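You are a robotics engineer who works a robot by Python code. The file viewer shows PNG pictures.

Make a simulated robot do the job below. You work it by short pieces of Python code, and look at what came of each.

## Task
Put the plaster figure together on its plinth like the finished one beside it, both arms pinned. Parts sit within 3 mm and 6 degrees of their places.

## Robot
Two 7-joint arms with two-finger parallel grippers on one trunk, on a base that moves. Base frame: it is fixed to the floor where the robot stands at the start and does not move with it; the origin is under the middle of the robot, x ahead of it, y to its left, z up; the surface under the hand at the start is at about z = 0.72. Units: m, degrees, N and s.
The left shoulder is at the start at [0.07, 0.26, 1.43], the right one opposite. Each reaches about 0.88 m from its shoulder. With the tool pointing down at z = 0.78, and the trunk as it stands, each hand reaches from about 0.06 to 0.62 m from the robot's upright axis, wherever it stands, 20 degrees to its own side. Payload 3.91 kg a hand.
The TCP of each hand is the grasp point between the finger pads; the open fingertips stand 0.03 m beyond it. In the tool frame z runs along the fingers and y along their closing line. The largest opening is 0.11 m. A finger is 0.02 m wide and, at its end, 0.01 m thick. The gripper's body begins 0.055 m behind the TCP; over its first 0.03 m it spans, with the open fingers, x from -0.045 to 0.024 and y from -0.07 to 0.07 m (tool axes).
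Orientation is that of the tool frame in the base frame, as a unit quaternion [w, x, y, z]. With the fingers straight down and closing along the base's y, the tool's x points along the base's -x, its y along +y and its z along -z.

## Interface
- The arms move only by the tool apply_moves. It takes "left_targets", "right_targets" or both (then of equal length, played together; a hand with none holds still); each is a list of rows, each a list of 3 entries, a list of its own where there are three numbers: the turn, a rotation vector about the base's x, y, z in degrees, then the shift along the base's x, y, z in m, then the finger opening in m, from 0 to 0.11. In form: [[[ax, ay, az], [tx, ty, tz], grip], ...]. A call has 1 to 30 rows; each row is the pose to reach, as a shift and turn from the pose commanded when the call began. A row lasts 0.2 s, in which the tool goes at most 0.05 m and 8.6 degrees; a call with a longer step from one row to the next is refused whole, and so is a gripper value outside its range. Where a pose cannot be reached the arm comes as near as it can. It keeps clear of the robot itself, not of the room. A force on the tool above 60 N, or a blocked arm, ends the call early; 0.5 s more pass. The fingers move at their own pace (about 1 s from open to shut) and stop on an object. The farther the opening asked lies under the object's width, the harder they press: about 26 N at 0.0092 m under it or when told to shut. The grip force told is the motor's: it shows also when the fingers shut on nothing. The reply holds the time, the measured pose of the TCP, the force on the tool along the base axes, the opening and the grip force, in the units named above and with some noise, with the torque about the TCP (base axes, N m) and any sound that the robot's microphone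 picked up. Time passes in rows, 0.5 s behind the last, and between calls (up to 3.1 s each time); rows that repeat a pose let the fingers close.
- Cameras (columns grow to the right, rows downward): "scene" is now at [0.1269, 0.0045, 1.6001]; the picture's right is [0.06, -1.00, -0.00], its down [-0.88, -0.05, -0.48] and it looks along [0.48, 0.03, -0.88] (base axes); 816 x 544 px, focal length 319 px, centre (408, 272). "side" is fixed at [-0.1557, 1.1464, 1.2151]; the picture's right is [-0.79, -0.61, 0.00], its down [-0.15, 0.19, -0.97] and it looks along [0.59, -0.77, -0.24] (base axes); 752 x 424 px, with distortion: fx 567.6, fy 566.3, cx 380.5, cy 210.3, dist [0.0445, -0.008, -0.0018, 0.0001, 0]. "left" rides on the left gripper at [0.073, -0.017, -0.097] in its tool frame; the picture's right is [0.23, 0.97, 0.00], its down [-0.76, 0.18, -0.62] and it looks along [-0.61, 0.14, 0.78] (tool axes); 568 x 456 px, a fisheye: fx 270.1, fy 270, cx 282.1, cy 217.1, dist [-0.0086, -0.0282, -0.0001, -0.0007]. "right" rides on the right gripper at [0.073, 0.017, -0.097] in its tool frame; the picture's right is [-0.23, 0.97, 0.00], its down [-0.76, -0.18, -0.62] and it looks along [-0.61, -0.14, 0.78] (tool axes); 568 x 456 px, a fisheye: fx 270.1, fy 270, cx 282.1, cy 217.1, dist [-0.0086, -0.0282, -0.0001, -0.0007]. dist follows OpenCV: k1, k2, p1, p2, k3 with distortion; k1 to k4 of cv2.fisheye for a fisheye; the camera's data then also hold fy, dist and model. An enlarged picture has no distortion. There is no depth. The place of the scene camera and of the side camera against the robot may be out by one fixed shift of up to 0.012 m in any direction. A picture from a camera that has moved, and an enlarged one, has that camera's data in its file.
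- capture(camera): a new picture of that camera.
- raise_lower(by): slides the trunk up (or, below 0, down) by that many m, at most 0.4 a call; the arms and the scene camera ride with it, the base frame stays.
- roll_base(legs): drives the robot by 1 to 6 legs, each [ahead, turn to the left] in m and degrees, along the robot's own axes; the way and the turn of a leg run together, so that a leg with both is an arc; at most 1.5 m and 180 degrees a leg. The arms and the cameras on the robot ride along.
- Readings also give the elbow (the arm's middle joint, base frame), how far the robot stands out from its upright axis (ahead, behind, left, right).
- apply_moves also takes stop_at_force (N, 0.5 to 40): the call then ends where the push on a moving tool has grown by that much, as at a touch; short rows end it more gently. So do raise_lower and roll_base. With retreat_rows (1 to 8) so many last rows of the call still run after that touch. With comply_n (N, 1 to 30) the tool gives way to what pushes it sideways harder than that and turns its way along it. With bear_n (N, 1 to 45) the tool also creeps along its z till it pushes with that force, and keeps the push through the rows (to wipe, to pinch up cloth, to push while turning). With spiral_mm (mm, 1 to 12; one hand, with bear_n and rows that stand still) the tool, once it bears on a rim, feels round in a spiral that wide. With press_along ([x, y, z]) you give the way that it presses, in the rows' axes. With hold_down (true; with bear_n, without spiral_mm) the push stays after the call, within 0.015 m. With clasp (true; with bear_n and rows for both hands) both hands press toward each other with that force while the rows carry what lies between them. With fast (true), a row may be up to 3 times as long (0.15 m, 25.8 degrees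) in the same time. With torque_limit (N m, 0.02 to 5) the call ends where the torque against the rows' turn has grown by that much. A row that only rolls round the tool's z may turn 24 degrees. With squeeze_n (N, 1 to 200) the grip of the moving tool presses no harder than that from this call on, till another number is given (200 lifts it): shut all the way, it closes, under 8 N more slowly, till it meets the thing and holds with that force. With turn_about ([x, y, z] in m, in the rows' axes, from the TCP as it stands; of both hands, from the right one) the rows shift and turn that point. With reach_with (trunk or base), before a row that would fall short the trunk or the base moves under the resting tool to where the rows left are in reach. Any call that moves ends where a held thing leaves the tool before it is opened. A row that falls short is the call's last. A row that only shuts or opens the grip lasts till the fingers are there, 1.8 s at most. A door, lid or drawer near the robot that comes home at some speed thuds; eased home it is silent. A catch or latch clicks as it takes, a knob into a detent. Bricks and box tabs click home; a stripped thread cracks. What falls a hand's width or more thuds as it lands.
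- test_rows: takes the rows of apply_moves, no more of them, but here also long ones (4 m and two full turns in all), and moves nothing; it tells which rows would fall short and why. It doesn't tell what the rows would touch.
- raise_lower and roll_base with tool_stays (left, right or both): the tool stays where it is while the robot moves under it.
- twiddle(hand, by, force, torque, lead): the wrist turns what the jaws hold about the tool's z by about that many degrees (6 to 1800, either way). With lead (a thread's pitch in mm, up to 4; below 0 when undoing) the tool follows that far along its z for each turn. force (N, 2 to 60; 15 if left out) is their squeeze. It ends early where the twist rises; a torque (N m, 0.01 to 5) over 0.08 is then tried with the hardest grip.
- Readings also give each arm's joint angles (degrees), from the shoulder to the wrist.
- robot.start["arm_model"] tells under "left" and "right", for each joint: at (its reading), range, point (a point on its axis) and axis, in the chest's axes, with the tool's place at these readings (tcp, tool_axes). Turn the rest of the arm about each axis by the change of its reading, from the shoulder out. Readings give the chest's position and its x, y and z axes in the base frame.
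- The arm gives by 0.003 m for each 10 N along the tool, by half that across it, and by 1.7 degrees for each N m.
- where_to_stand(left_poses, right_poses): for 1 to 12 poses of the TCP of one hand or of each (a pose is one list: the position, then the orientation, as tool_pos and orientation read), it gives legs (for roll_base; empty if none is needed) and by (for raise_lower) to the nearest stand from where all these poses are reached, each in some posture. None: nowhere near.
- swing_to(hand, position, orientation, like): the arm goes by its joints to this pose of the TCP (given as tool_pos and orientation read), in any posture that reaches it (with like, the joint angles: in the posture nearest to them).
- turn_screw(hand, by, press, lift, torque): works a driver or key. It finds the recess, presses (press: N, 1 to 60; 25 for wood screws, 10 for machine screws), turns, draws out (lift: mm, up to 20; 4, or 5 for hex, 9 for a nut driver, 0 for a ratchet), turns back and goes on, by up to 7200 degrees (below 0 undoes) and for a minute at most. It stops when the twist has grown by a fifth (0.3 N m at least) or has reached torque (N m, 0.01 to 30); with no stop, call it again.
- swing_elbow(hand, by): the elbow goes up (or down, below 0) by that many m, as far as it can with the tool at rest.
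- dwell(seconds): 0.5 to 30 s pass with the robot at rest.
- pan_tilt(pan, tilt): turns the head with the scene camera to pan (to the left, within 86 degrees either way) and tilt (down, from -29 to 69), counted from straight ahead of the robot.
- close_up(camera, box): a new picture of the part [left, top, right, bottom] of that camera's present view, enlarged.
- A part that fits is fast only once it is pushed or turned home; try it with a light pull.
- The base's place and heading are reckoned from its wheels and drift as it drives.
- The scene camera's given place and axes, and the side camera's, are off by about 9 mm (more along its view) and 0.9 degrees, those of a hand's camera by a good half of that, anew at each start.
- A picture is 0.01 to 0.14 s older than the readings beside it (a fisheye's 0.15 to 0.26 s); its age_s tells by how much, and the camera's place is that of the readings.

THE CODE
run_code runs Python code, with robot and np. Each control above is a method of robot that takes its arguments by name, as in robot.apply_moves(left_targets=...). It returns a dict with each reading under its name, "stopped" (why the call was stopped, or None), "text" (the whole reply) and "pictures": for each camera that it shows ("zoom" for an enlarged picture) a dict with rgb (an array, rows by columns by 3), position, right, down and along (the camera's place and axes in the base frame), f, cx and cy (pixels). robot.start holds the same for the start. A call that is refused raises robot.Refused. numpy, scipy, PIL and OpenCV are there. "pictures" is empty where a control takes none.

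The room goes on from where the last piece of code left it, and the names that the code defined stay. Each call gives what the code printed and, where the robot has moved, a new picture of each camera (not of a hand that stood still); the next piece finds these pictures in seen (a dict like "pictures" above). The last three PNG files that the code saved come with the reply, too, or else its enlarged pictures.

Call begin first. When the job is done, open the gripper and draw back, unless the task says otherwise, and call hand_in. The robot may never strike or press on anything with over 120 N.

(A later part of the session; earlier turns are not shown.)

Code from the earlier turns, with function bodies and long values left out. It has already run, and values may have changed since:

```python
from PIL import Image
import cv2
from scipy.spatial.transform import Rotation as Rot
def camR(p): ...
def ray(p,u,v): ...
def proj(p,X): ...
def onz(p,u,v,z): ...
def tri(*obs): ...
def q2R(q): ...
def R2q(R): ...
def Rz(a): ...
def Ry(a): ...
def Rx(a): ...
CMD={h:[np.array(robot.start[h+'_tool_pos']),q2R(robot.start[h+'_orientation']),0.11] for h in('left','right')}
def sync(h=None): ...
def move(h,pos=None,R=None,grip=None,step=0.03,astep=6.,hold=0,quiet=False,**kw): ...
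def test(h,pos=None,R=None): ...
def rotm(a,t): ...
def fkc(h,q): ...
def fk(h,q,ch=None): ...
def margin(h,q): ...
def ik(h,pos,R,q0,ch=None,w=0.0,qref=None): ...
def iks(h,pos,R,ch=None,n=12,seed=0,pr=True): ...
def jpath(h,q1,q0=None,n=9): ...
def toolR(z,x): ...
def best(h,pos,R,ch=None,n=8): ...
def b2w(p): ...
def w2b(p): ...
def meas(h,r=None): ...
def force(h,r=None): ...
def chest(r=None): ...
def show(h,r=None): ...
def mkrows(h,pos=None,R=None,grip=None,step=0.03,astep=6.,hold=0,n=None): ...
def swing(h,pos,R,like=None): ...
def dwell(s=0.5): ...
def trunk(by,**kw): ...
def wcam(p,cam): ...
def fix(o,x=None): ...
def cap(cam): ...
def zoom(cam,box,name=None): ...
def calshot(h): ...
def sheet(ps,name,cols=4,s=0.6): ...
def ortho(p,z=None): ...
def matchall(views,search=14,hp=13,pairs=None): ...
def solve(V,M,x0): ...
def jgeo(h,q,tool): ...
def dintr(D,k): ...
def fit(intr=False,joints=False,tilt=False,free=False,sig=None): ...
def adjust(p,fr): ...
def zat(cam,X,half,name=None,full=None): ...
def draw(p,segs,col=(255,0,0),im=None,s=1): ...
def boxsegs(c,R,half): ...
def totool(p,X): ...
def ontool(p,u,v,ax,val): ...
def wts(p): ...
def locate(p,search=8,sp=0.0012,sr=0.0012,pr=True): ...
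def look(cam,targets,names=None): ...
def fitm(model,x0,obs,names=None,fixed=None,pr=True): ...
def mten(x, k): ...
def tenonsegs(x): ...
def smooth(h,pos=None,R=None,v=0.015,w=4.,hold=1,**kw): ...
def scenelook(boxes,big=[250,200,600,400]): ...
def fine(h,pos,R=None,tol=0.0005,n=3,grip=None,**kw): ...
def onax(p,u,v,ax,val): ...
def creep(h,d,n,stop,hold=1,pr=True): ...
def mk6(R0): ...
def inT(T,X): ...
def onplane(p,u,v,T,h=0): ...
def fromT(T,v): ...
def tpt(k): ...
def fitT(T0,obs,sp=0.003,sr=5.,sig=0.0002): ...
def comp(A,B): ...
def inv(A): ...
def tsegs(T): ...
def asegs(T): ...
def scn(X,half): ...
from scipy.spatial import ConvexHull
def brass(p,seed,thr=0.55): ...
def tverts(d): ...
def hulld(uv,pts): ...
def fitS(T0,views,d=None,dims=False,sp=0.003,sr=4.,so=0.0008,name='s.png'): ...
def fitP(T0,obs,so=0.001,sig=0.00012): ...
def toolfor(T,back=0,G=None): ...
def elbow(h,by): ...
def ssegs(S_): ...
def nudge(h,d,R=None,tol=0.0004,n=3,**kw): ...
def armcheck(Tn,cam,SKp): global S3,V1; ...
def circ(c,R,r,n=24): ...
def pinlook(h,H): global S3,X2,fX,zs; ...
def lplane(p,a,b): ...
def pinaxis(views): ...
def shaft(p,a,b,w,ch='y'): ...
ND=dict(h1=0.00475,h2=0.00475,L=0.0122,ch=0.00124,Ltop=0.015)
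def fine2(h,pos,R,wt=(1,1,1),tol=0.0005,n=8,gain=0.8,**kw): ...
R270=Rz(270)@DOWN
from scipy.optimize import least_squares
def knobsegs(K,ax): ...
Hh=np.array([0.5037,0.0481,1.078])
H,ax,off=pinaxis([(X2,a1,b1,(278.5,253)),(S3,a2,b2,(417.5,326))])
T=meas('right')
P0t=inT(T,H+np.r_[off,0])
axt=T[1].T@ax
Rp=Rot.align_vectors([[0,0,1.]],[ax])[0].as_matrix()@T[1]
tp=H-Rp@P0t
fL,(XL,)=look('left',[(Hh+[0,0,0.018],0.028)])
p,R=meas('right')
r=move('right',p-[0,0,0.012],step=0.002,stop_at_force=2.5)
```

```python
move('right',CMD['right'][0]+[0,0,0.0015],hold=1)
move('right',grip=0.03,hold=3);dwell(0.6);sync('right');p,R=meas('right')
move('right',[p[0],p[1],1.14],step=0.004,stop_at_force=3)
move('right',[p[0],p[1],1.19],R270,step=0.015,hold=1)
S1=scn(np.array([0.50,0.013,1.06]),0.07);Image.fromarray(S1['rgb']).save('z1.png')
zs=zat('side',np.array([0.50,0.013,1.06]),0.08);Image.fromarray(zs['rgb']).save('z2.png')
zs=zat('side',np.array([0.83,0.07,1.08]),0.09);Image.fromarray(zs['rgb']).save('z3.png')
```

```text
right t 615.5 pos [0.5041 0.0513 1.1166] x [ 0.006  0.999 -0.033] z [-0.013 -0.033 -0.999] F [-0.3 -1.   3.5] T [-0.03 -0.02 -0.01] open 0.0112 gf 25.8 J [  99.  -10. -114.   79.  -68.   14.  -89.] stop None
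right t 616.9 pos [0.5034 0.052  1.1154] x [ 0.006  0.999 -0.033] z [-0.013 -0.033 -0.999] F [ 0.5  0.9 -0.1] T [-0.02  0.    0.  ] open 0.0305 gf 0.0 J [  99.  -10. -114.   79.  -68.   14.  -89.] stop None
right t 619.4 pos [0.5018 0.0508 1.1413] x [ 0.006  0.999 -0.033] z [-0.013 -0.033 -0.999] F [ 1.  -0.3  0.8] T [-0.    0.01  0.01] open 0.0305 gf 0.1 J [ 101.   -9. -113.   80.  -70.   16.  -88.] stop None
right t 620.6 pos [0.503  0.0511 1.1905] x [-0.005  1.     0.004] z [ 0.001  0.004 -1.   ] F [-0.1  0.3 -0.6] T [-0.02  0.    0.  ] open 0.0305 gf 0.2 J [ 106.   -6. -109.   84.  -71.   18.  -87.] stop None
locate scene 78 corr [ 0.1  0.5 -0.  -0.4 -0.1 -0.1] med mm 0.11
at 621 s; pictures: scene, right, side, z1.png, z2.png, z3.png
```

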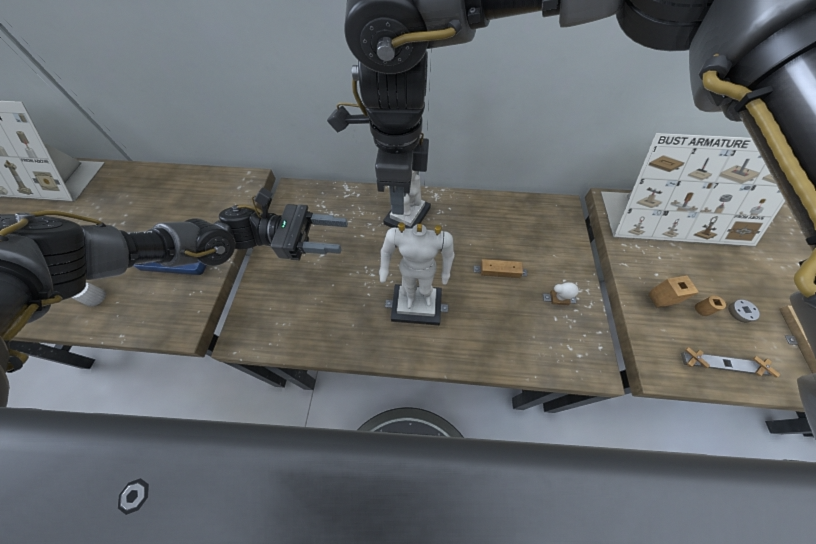

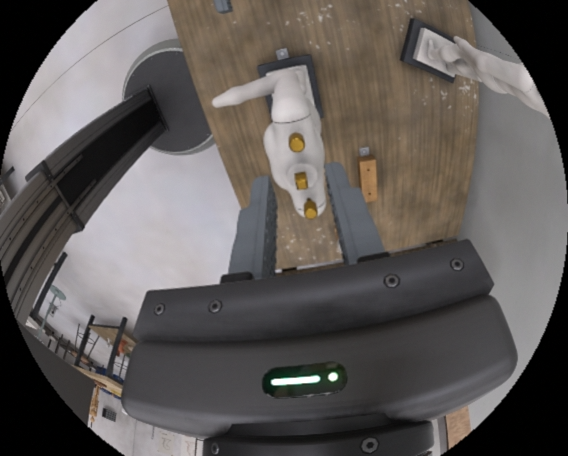

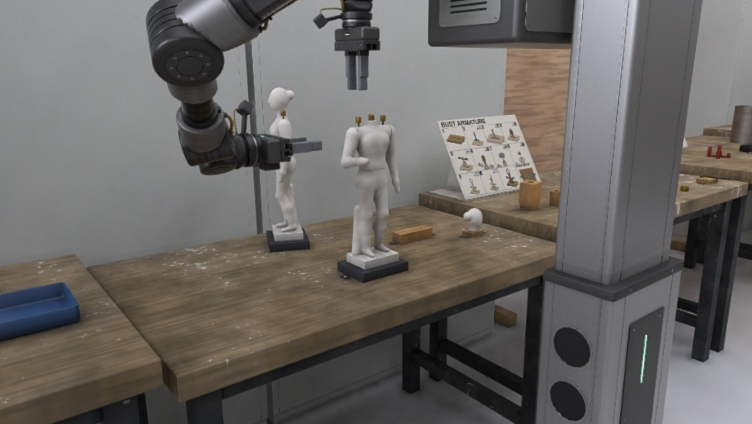

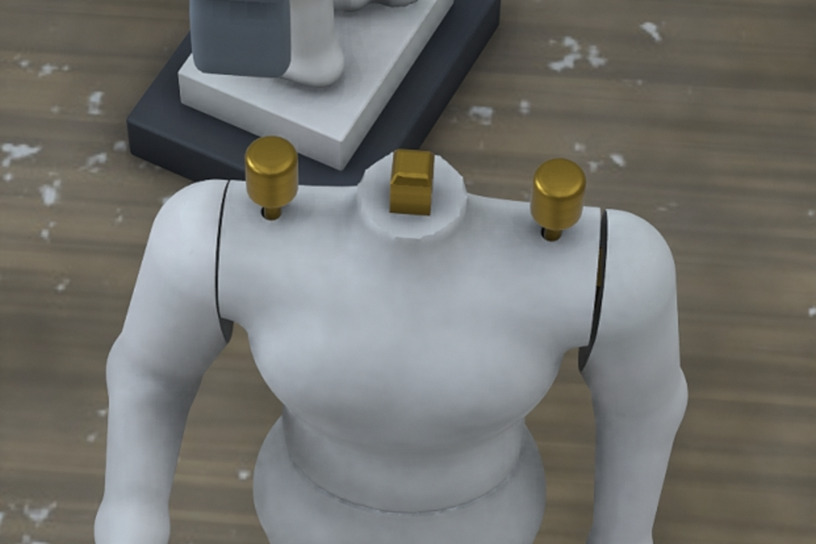

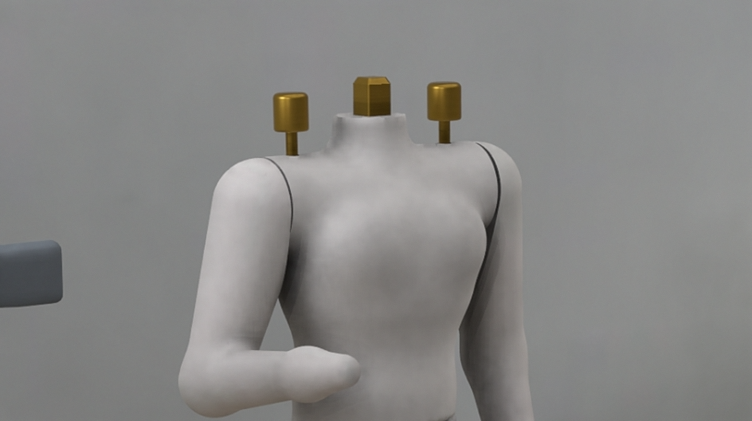

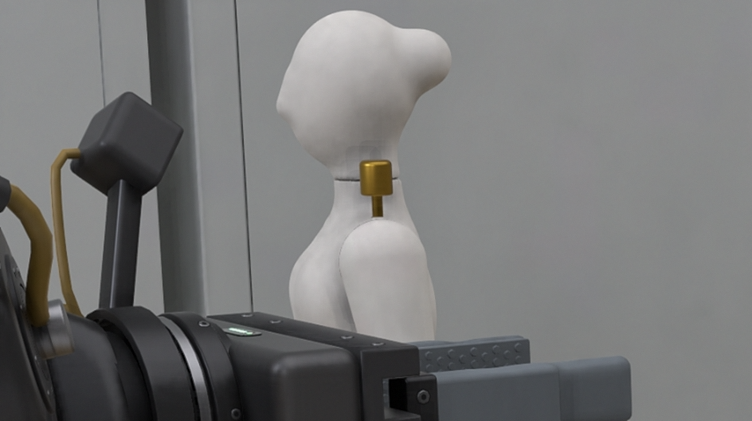

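```python
N0=np.array([0.5022,0.0133,1.0925])
move('right',[0.50,-0.035,1.165],R270,grip=0.07,step=0.02,hold=2);dwell(0.5)
fa,(Na,)=look('right',[(N0+[0,0,0.007],0.018)])
move('right',[0.55,-0.075,1.165],R270,step=0.02,hold=2);dwell(0.5)
fb,(Nb,)=look('right',[(N0+[0,0,0.007],0.018)])
Ns=scn(N0+[0,0,0.007],0.02)
Tn2,dn2,offs=fitS((N0,np.eye(3)),[Na,Nb,Ns],d=ND,so=0.0003,sr=1.5)
print(Tn2[0],Rot.from_matrix(Tn2[1]).as_rotvec(degrees=True))
```

```text
right t 622.3 pos [ 0.5    -0.0337  1.1635] x [-0.002  1.     0.005] z [-0.006  0.005 -1.   ] F [ 0.4 -0.5  0.4] T [-0.05 -0.02  0.01] open 0.0699 gf 0.1 J [ 104.    6. -110.   97.  -69.   12.  -88.] stop None
locate right 10 corr [ 0.7 -1.1 -0.7 -0.3  0.3  0.6] med mm 0.12
right t 624.3 pos [ 0.5491 -0.0757  1.1639] x [-0.002  1.     0.005] z [-0.006  0.005 -1.   ] F [-0.4 -0.8 -0.3] T [0.01 0.02 0.02] open 0.0699 gf 0.0 J [ 104.   10. -114.   89.  -69.   15.  -99.] stop None
locate right 15 corr [ 0.9 -1.2 -1.3 -0.7 -0.1 -0.5] med mm 0.17
locate scene 78 corr [ 0.2  0.4  0.1 -0.3  0.  -0.1] med mm 0.1
  view right med mm 0.114 offset [ 0.3  0.1 -0. ]
  view right med mm 0.121 offset [-0.2  0.2  0.1]
  view scene med mm 0.144 offset [-0.1 -0.2 -0.1]
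shift [-0.9 -0.  -1.4] turn [-1.6 -1.2  0. ] 
[0.5013 0.0133 1.0911] [-1.6476 -1.2298  0.0108]
at 625 s; pictures: scene, right, side, s.png
```

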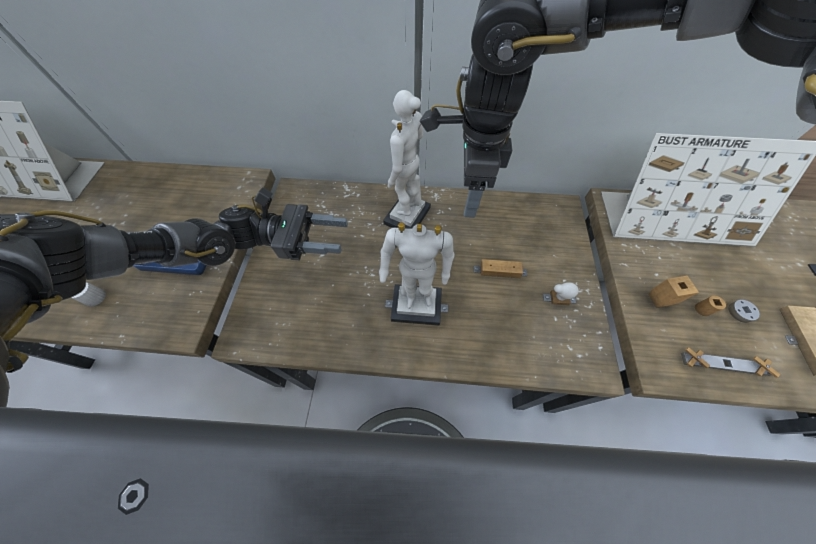

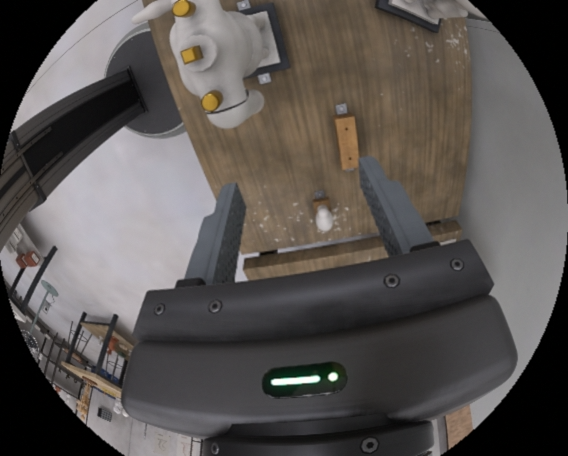

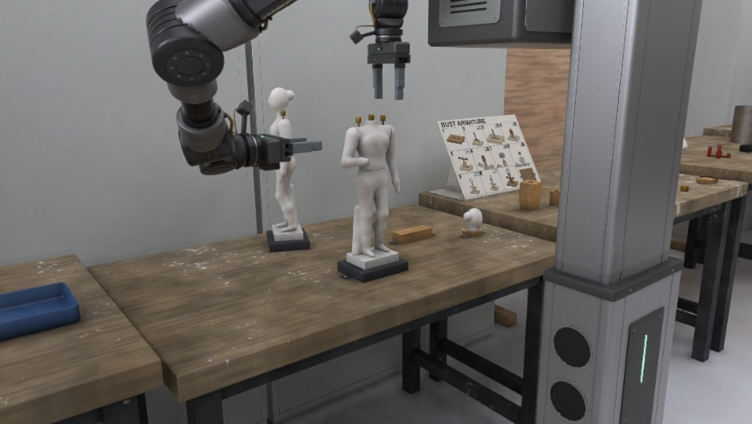

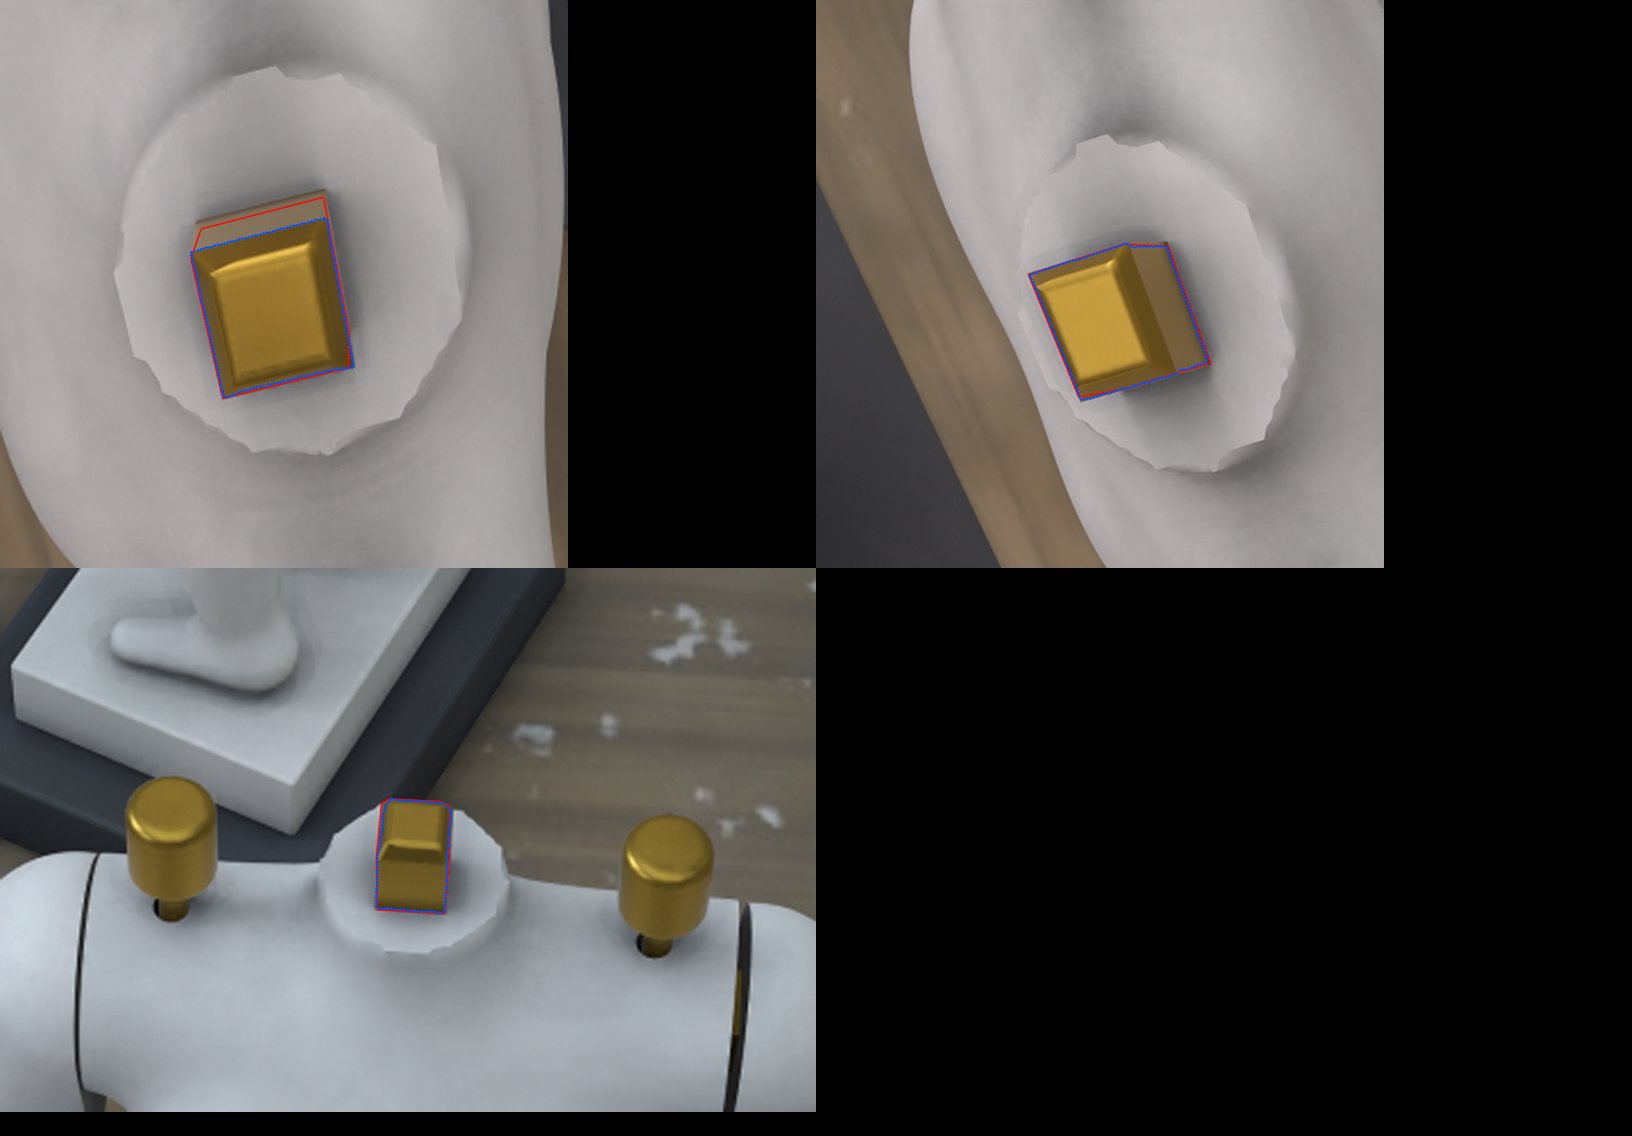

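```python
NT,e=tri((Na,269,314),(Nb,279,321),(Ns,414,255));print(NT,e)
move('left',[0.50,0.26,1.09],step=0.03)
move('right',[0.55,-0.25,1.15],R270)
move('right',[0.55,-0.36,1.02],R270)
trunk(-0.12);show('right')
HD=np.array([0.56,-0.41,0.775])
f1,(H1,)=look('right',[(HD,0.055)]);Image.fromarray(H1['rgb']).save('z1.png')
H2=scn(HD,0.06);Image.fromarray(H2['rgb']).save('z2.png')
H3=zat('side',HD,0.07);Image.fromarray(H3['rgb']).save('z3.png')
```

```text
[0.5012 0.0137 1.1049] [0.0003 0.0003 0.0005]
left t 625.8 pos [0.4994 0.2603 1.0898] x [-0.008  0.004  1.   ] z [-0.016 -1.     0.004] F [-0.8 -0.8 -0.6] T [ 0.01  0.01 -0.02] open 0.056 gf 0.1 J [  59.   50. -105.   75.   20.   67. -115.] stop None
right t 627.4 pos [ 0.5488 -0.2512  1.1511] x [-0.004  1.     0.008] z [-0.007  0.008 -1.   ] F [ 0.4 -0.7  0.8] T [-0.02 -0.01 -0.02] open 0.0699 gf 0.1 J [ 107.   32. -120.   99.  -67.   11. -113.] stop None
right t 629.2 pos [ 0.5516 -0.3596  1.0193] x [-0.004  1.     0.007] z [-0.01   0.007 -1.   ] F [0.3 0.3 0.1] T [-0.03  0.01 -0.05] open 0.0699 gf 0.1 J [  92.   40. -126.   86.  -55.    5. -132.] stop None
chest [0.0008 0.0016 1.3023] None
right t 631.8 pos [ 0.5494 -0.3616  0.9003] x [-0.004  1.     0.007] z [-0.01   0.007 -1.   ] F [-1.1 -0.9  0.1] T [ 0.01 -0.02  0.  ] open 0.0699 gf 0.0 J [  92.   41. -125.   86.  -56.    4. -133.] stop None
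locate right 10 corr [1.2 0.7 0.1 0.3 0.3 0.6] med mm 0.12
locate scene 76 corr [-0.1  0.7  0.2 -0.5 -0.2 -0.1] med mm 0.1
at 632 s; pictures: scene, right, left, side, z1.png, z2.png, z3.png
```

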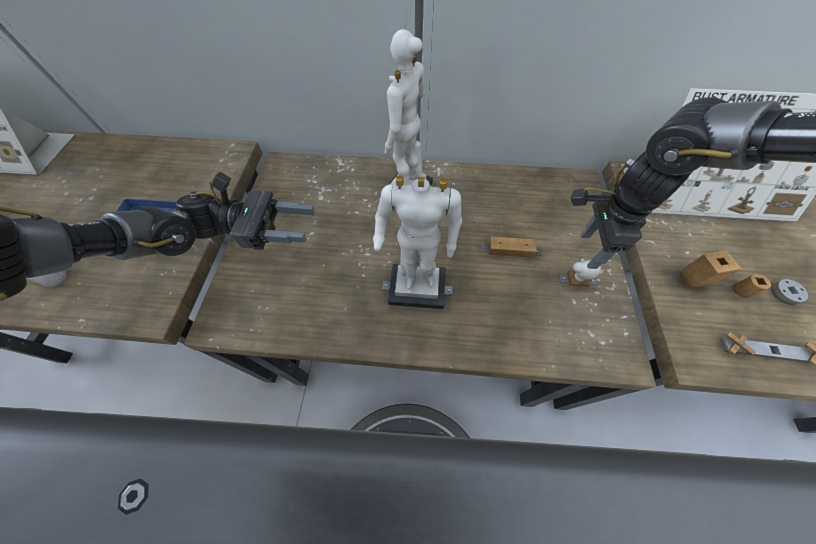

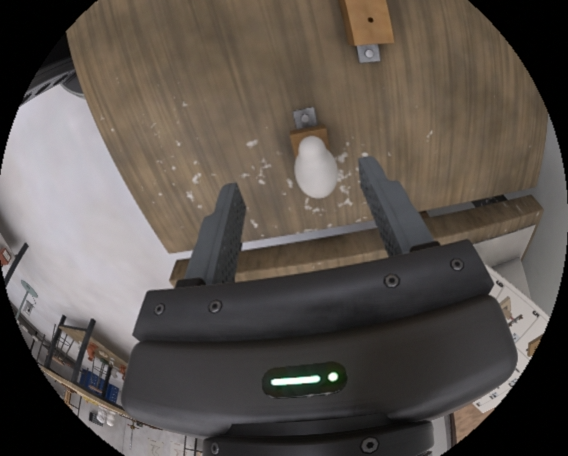

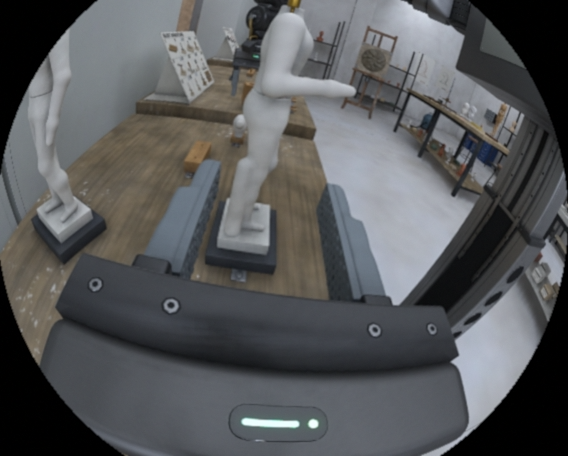

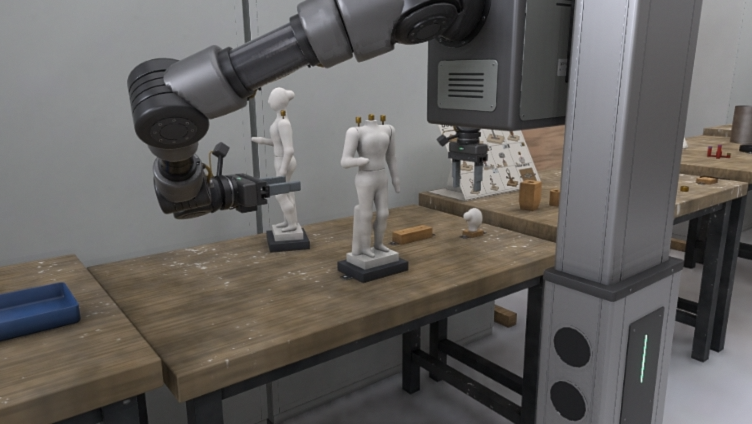

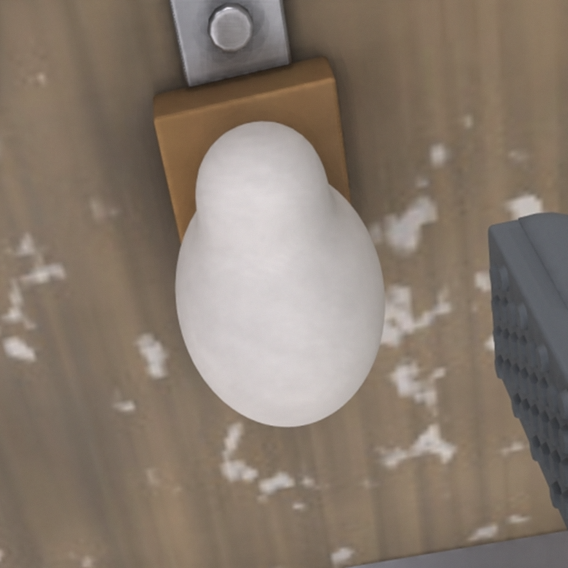

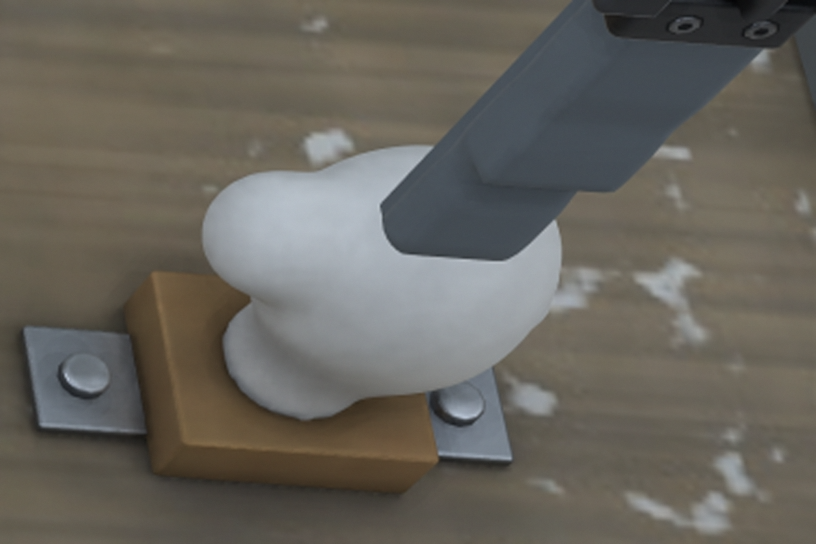

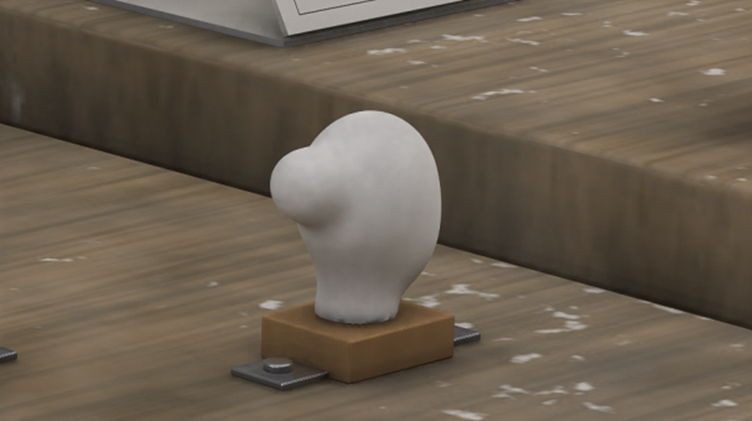

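```python
HV=[H1]
for tp,Rr in [([0.549,-0.47,0.88],R270),([0.47,-0.42,0.86],R270),([0.55,-0.29,0.83],R270)]:
    if tp[1]>-0.3: move('right',[0.50,-0.31,0.87],Rr,quiet=True)
    move('right',tp,Rr,hold=2);dwell(0.5)
    f1,(z,)=look('right',[(HD,0.05)]);HV.append(z)
    if tp[1]>-0.3:
        H2=scn(HD,0.06)
sheet(HV[1:]+[H2],'s.png',cols=2,s=1)
```

```text
right t 633.2 pos [ 0.5505 -0.4679  0.8804] x [ 0.005  1.    -0.007] z [ 0.01  -0.007 -1.   ] F [-0.1  0.2  0.5] T [-0.01 -0.02 -0.03] open 0.0699 gf 0.2 J [  90.   48. -128.   76.  -52.    8. -147.] stop None
locate right 19 corr [ 0.2  0.3  0.6  0.9  0.9 -0.6] med mm 0.08
right t 635.1 pos [ 0.4715 -0.4189  0.8588] x [ 0.005  1.    -0.007] z [ 0.01  -0.007 -1.   ] F [-0.1 -0.3 -0.3] T [ 0.    0.02 -0.01] open 0.0699 gf 0.1 J [  85.   54. -123.   96.  -53.   -7. -137.] stop None
locate right 15 corr [-0.3  0.1 -0.5  0.1  1.8 -1.5] med mm 0.1
right t 638.2 pos [ 0.5508 -0.2897  0.8304] x [ 0.005  1.    -0.007] z [ 0.01  -0.007 -1.   ] F [0.3 0.1 1. ] T [-0.03 -0.01  0.02] open 0.0699 gf 0.1 J [  79.   32. -118.   79.  -55.   -4. -129.] stop None
locate right 10 corr [-0.1 -0.5  0.1 -0.4  0.9  0.4] med mm 0.11
locate scene 74 corr [ 0.2  0.5  0.3 -0.2  0.   0. ] med mm 0.1
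at 639 s; pictures: scene, right, side, s.png
```

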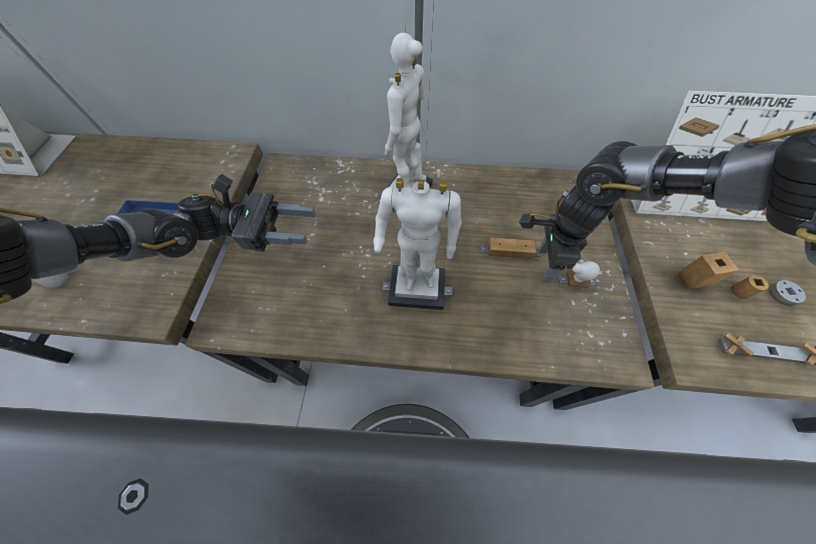

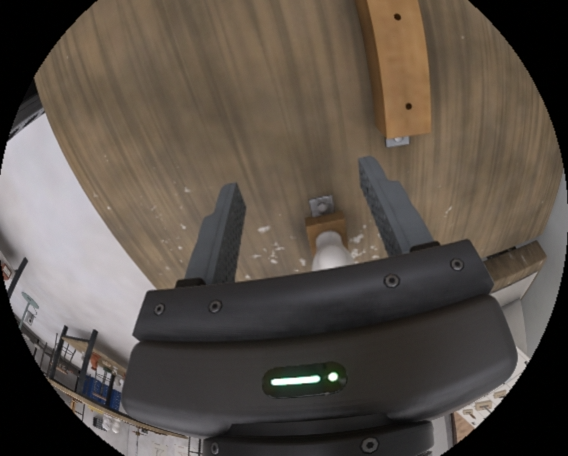

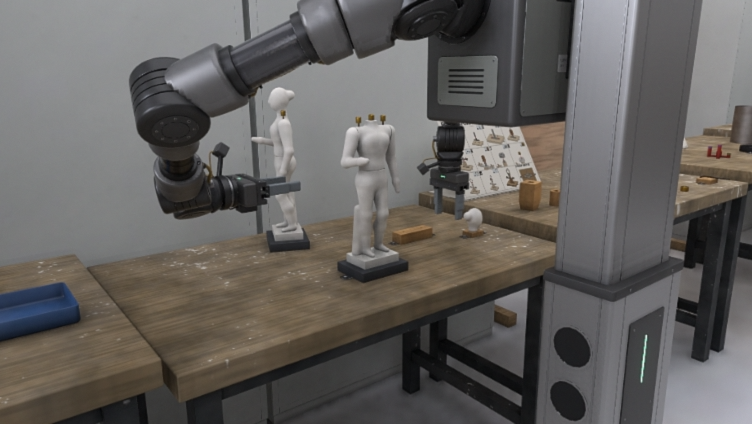

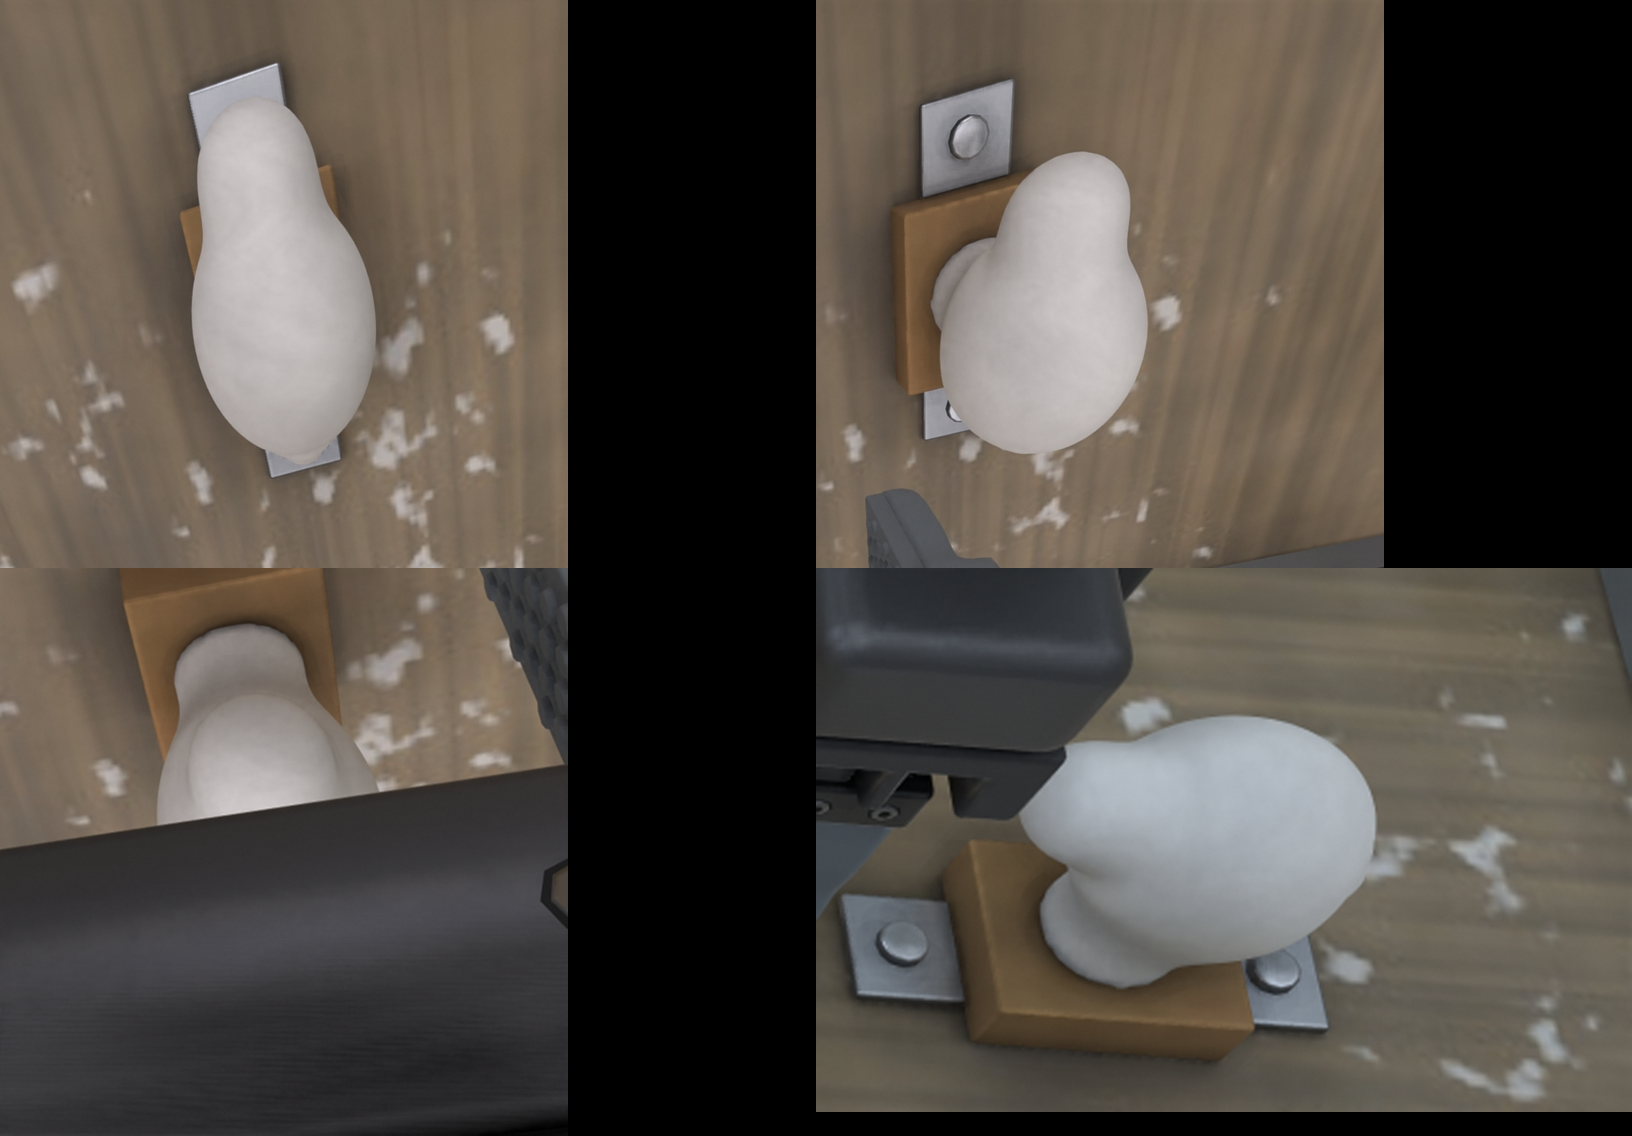

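```python
def whitec(p,X,thr=0.16,vmin=105):
    f=cv2.GaussianBlur(p['rgb'].astype(np.float32),(0,0),1.0);s=(f[...,0]-f[...,2])/(f[...,0]+6)
    m=((s<thr)&(f.mean(2)>vmin)).astype(np.uint8);m=cv2.morphologyEx(m,cv2.MORPH_OPEN,cv2.getStructuringElement(cv2.MORPH_ELLIPSE,(15,15)))
    n,l=cv2.connectedComponents(m);u,v=proj(p,X)[0];m=(l==l[int(v),int(u)]).astype(np.uint8)
    c=max(cv2.findContours(m,cv2.RETR_EXTERNAL,cv2.CHAIN_APPROX_NONE)[0],key=len)[::5,0].astype(float);return c
def raysof(p,C):
    o=ray(p,*C[0])[0];return o,np.array([ray(p,*c)[1] for c in C])
def eld(o,D,c,Rm,r):
    oo=(Rm.T@(o-c))/r;dd=(D@Rm)/r;dd/=np.linalg.norm(dd,axis=1)[:,None]
    q=oo-dd*(dd@oo)[:,None];n=np.linalg.norm(q,axis=1);g=np.linalg.norm(q/n[:,None]/r,axis=1);return (n-1)/g
views=[HV[0],HV[1],HV[2],H2]
Cs=[whitec(p,HD+[0,0,0.005]) for p in views];RS=[raysof(p,c) for p,c in zip(views,Cs)]
def hres(x,c):
    Rm=Rot.from_rotvec([x[6],0,x[7]]).as_matrix();out=[]
    for o,D in RS:
        e=np.minimum(eld(o,D,x[:3],Rm,x[3:6]),eld(o,D,x[:3]+Rm@[0,x[8],x[9]],Rm,np.ones(3)*x[10]))/c
        out.append(np.sign(e)*np.sqrt(np.log1p(e*e)))
    return np.r_[np.concatenate(out),x[6]/0.1]
x=np.array([0.56,-0.413,0.778,0.02,0.025,0.03,0,0,0.03,0.01,0.012])
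for c in (0.003,0.001,0.0004): x=least_squares(hres,x,args=(c,),x_scale=[.001]*6+[.02]*2+[.001]*3).x
print(x,np.degrees(x[6:8]));HM=x.copy()
ims=[]
for p,C,(o,D) in zip(views,Cs,RS):
    im=p['rgb'].copy();Rm=Rot.from_rotvec([x[6],0,x[7]]).as_matrix()
    sp=np.random.randn(6000,3);sp/=np.linalg.norm(sp,axis=1)[:,None]
    for P in (x[:3]+(sp*x[3:6])@Rm.T, x[:3]+Rm@[0,x[8],x[9]]+sp*x[10]):
        uv=proj(p,P);cv2.polylines(im,[np.round(uv[ConvexHull(uv).vertices]*16).astype(np.int32)],True,(255,0,0),1,cv2.LINE_AA,4)
    for q in C: cv2.circle(im,(int(q[0]),int(q[1])),1,(0,80,255),-1)
    ims.append(im)
sheet(ims,'s.png',cols=2,s=1)
sa,e=tri((HV[2],153,136),(H2,86,375),(HV[0],230,28));print(sa,e);sb=onz(H2,459,400,sa[2]);print(sb,(sa+sb)/2)
print('block',tri((HV[2],89,208),(H2,183,445)),tri((HV[2],97,391),(H2,437,459)))
```

```text
[ 0.5619 -0.4095  0.7742  0.0212  0.0267  0.0323 -0.5228  0.0014  0.0203  0.024   0.0121] [-29.9542   0.0782]
[ 0.5619 -0.369   0.7247] [0.0007 0.0005 0.0004]
[ 0.5618 -0.4433  0.7247] [ 0.5618 -0.4062  0.7247]
block (array([ 0.5417, -0.38  ,  0.7352]), array([0.0011, 0.0011])) (array([ 0.5451, -0.4327,  0.7299]), array([0.0007, 0.0007]))
at 639 s; pictures: s.png
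```

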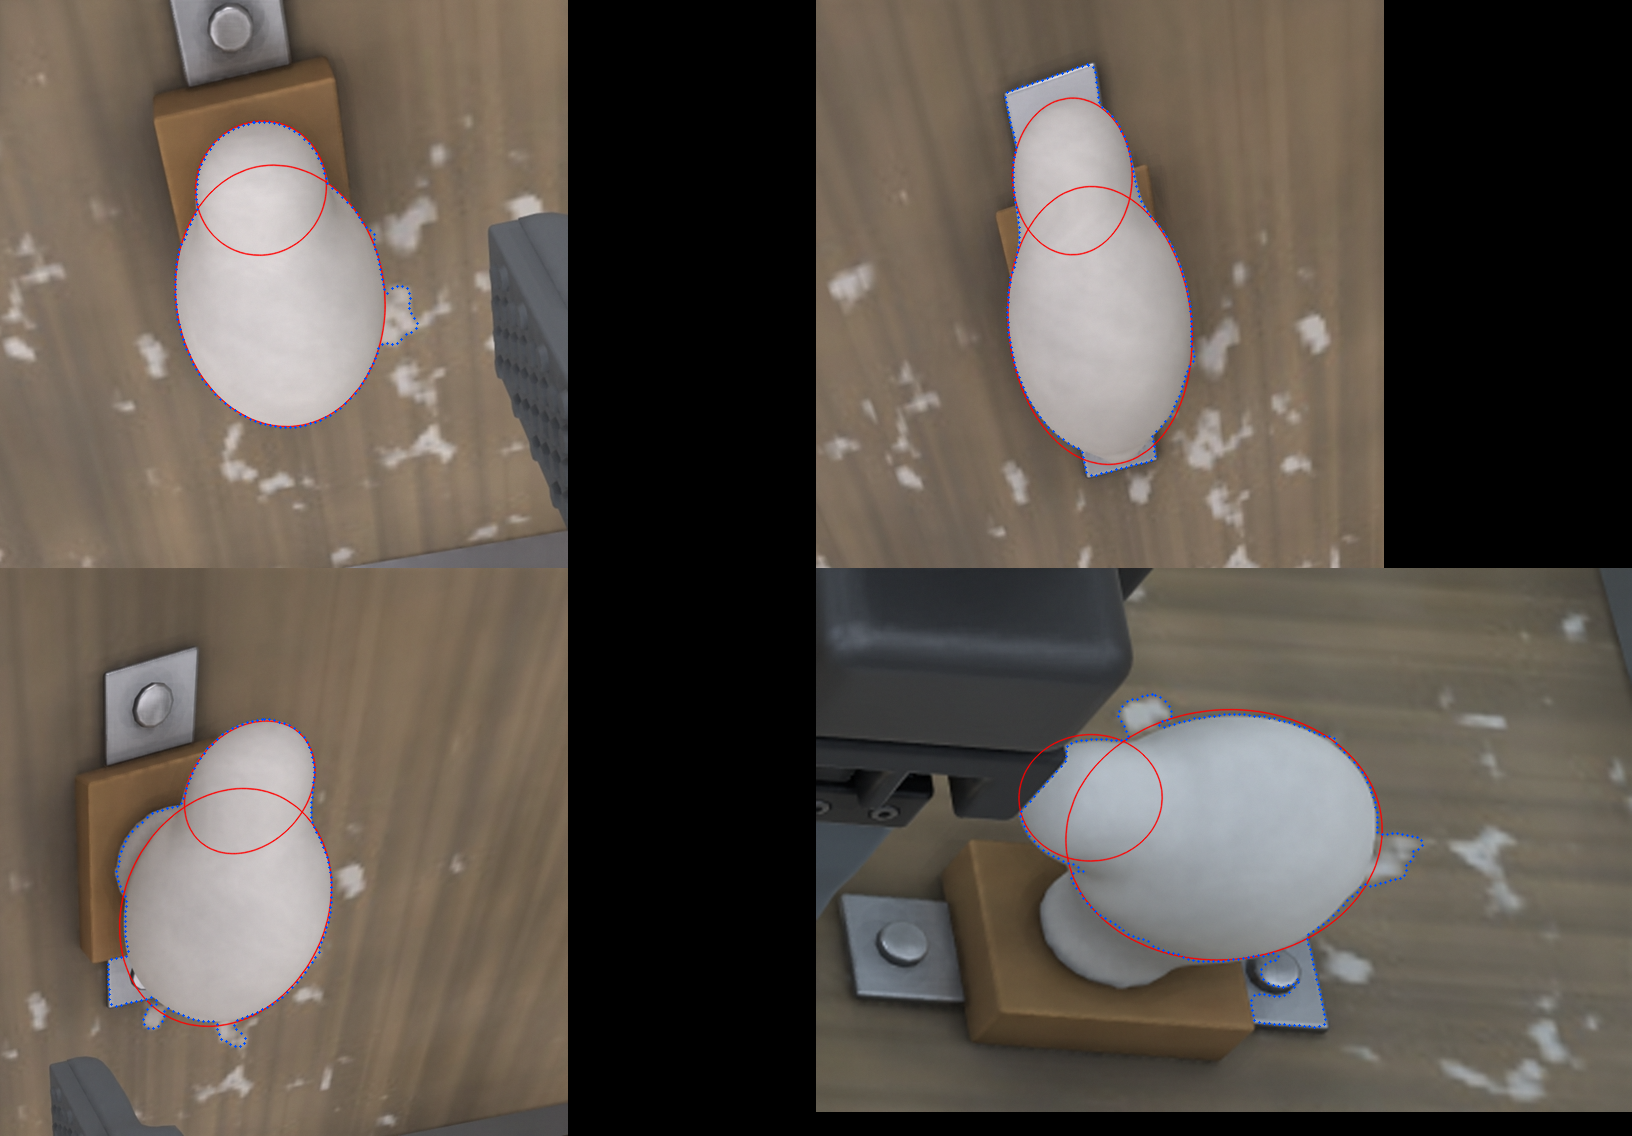

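```python
move('right',[0.555,-0.33,0.865],R270,grip=0.064,quiet=True)
move('right',[0.5607,-0.4085,0.855],R270,hold=1)
move('right',[0.5607,-0.4085,0.83],R270,step=0.008,hold=1)
fine2('right',[0.5607,-0.4085,0.83],R270,wt=(1,1,0.2),n=2)
move('right',[0.5607,-0.4085,0.787],R270,step=0.005,stop_at_force=3)
fine2('right',[0.5607,-0.4085,0.787],R270,wt=(1,0.6,0.4),n=4)
f1,(G1,)=look('right',[(HD,0.05)]);Image.fromarray(G1['rgb']).save('z1.png')
Tg=meas('right');print(inT(G1['tool'],HM[:3]-f1['fr'][:3]))
G2=scn(HD,0.06);Image.fromarray(G2['rgb']).save('z2.png')
```

```text
right t 640.9 pos [ 0.561  -0.4075  0.8541] x [ 0.005  1.    -0.004] z [ 0.009 -0.005 -1.   ] F [ 0.3 -1.2 -1.1] T [-0.02  0.01  0.  ] open 0.0646 gf 0.2 J [  83.   42. -122.   74.  -53.    4. -143.] stop None
right t 642.1 pos [ 0.561  -0.4077  0.8294] x [ 0.005  1.    -0.005] z [ 0.006 -0.005 -1.   ] F [ 0.1 -0.2 -0.1] T [0.05 0.01 0.  ] open 0.0646 gf 0.1 J [  80.   40. -123.   70.  -50.    5. -144.] stop None
   err [-0.6 -0.9  0.5]
   err [-1.  -0.4 -0.1]
right t 644.4 pos [ 0.5597 -0.4092  0.8312] x [-0.005  1.     0.002] z [-0.003  0.002 -1.   ] F [0.4 0.6 0.4] T [ 0.01  0.01 -0.06] open 0.0646 gf 0.1 J [  80.   40. -123.   70.  -51.    6. -145.] stop None
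right t 646.8 pos [ 0.5627 -0.4065  0.7858] x [0.005 1.    0.004] z [-0.002  0.004 -1.   ] F [-0.2  0.9  0. ] T [-0.   -0.02  0.  ] open 0.0646 gf 0.1 J [  74.   36. -123.   62.  -46.    7. -146.] stop None
   err [-1.9 -2.2  1.3]
   err [1.3 0.5 0.7]
   err [-0.5  0.5 -0.3]
right t 649.4 pos [ 0.5612 -0.409   0.7873] x [0.005 1.    0.004] z [-0.002  0.004 -1.   ] F [-0.1  0.6 -0.5] T [-0.03 -0.03 -0.03] open 0.0646 gf 0.1 J [  75.   37. -123.   62.  -47.    7. -146.] stop None
locate right 11 corr [ 1.2  0.4  0.4  0.  -0.1 -1.7] med mm 0.08
[-0.001  -0.0004  0.0135]
locate scene 74 corr [-0.   0.6  0.3 -0.3 -0.1 -0.1] med mm 0.09
at 649 s; pictures: scene, right, side, z1.png, z2.png
```

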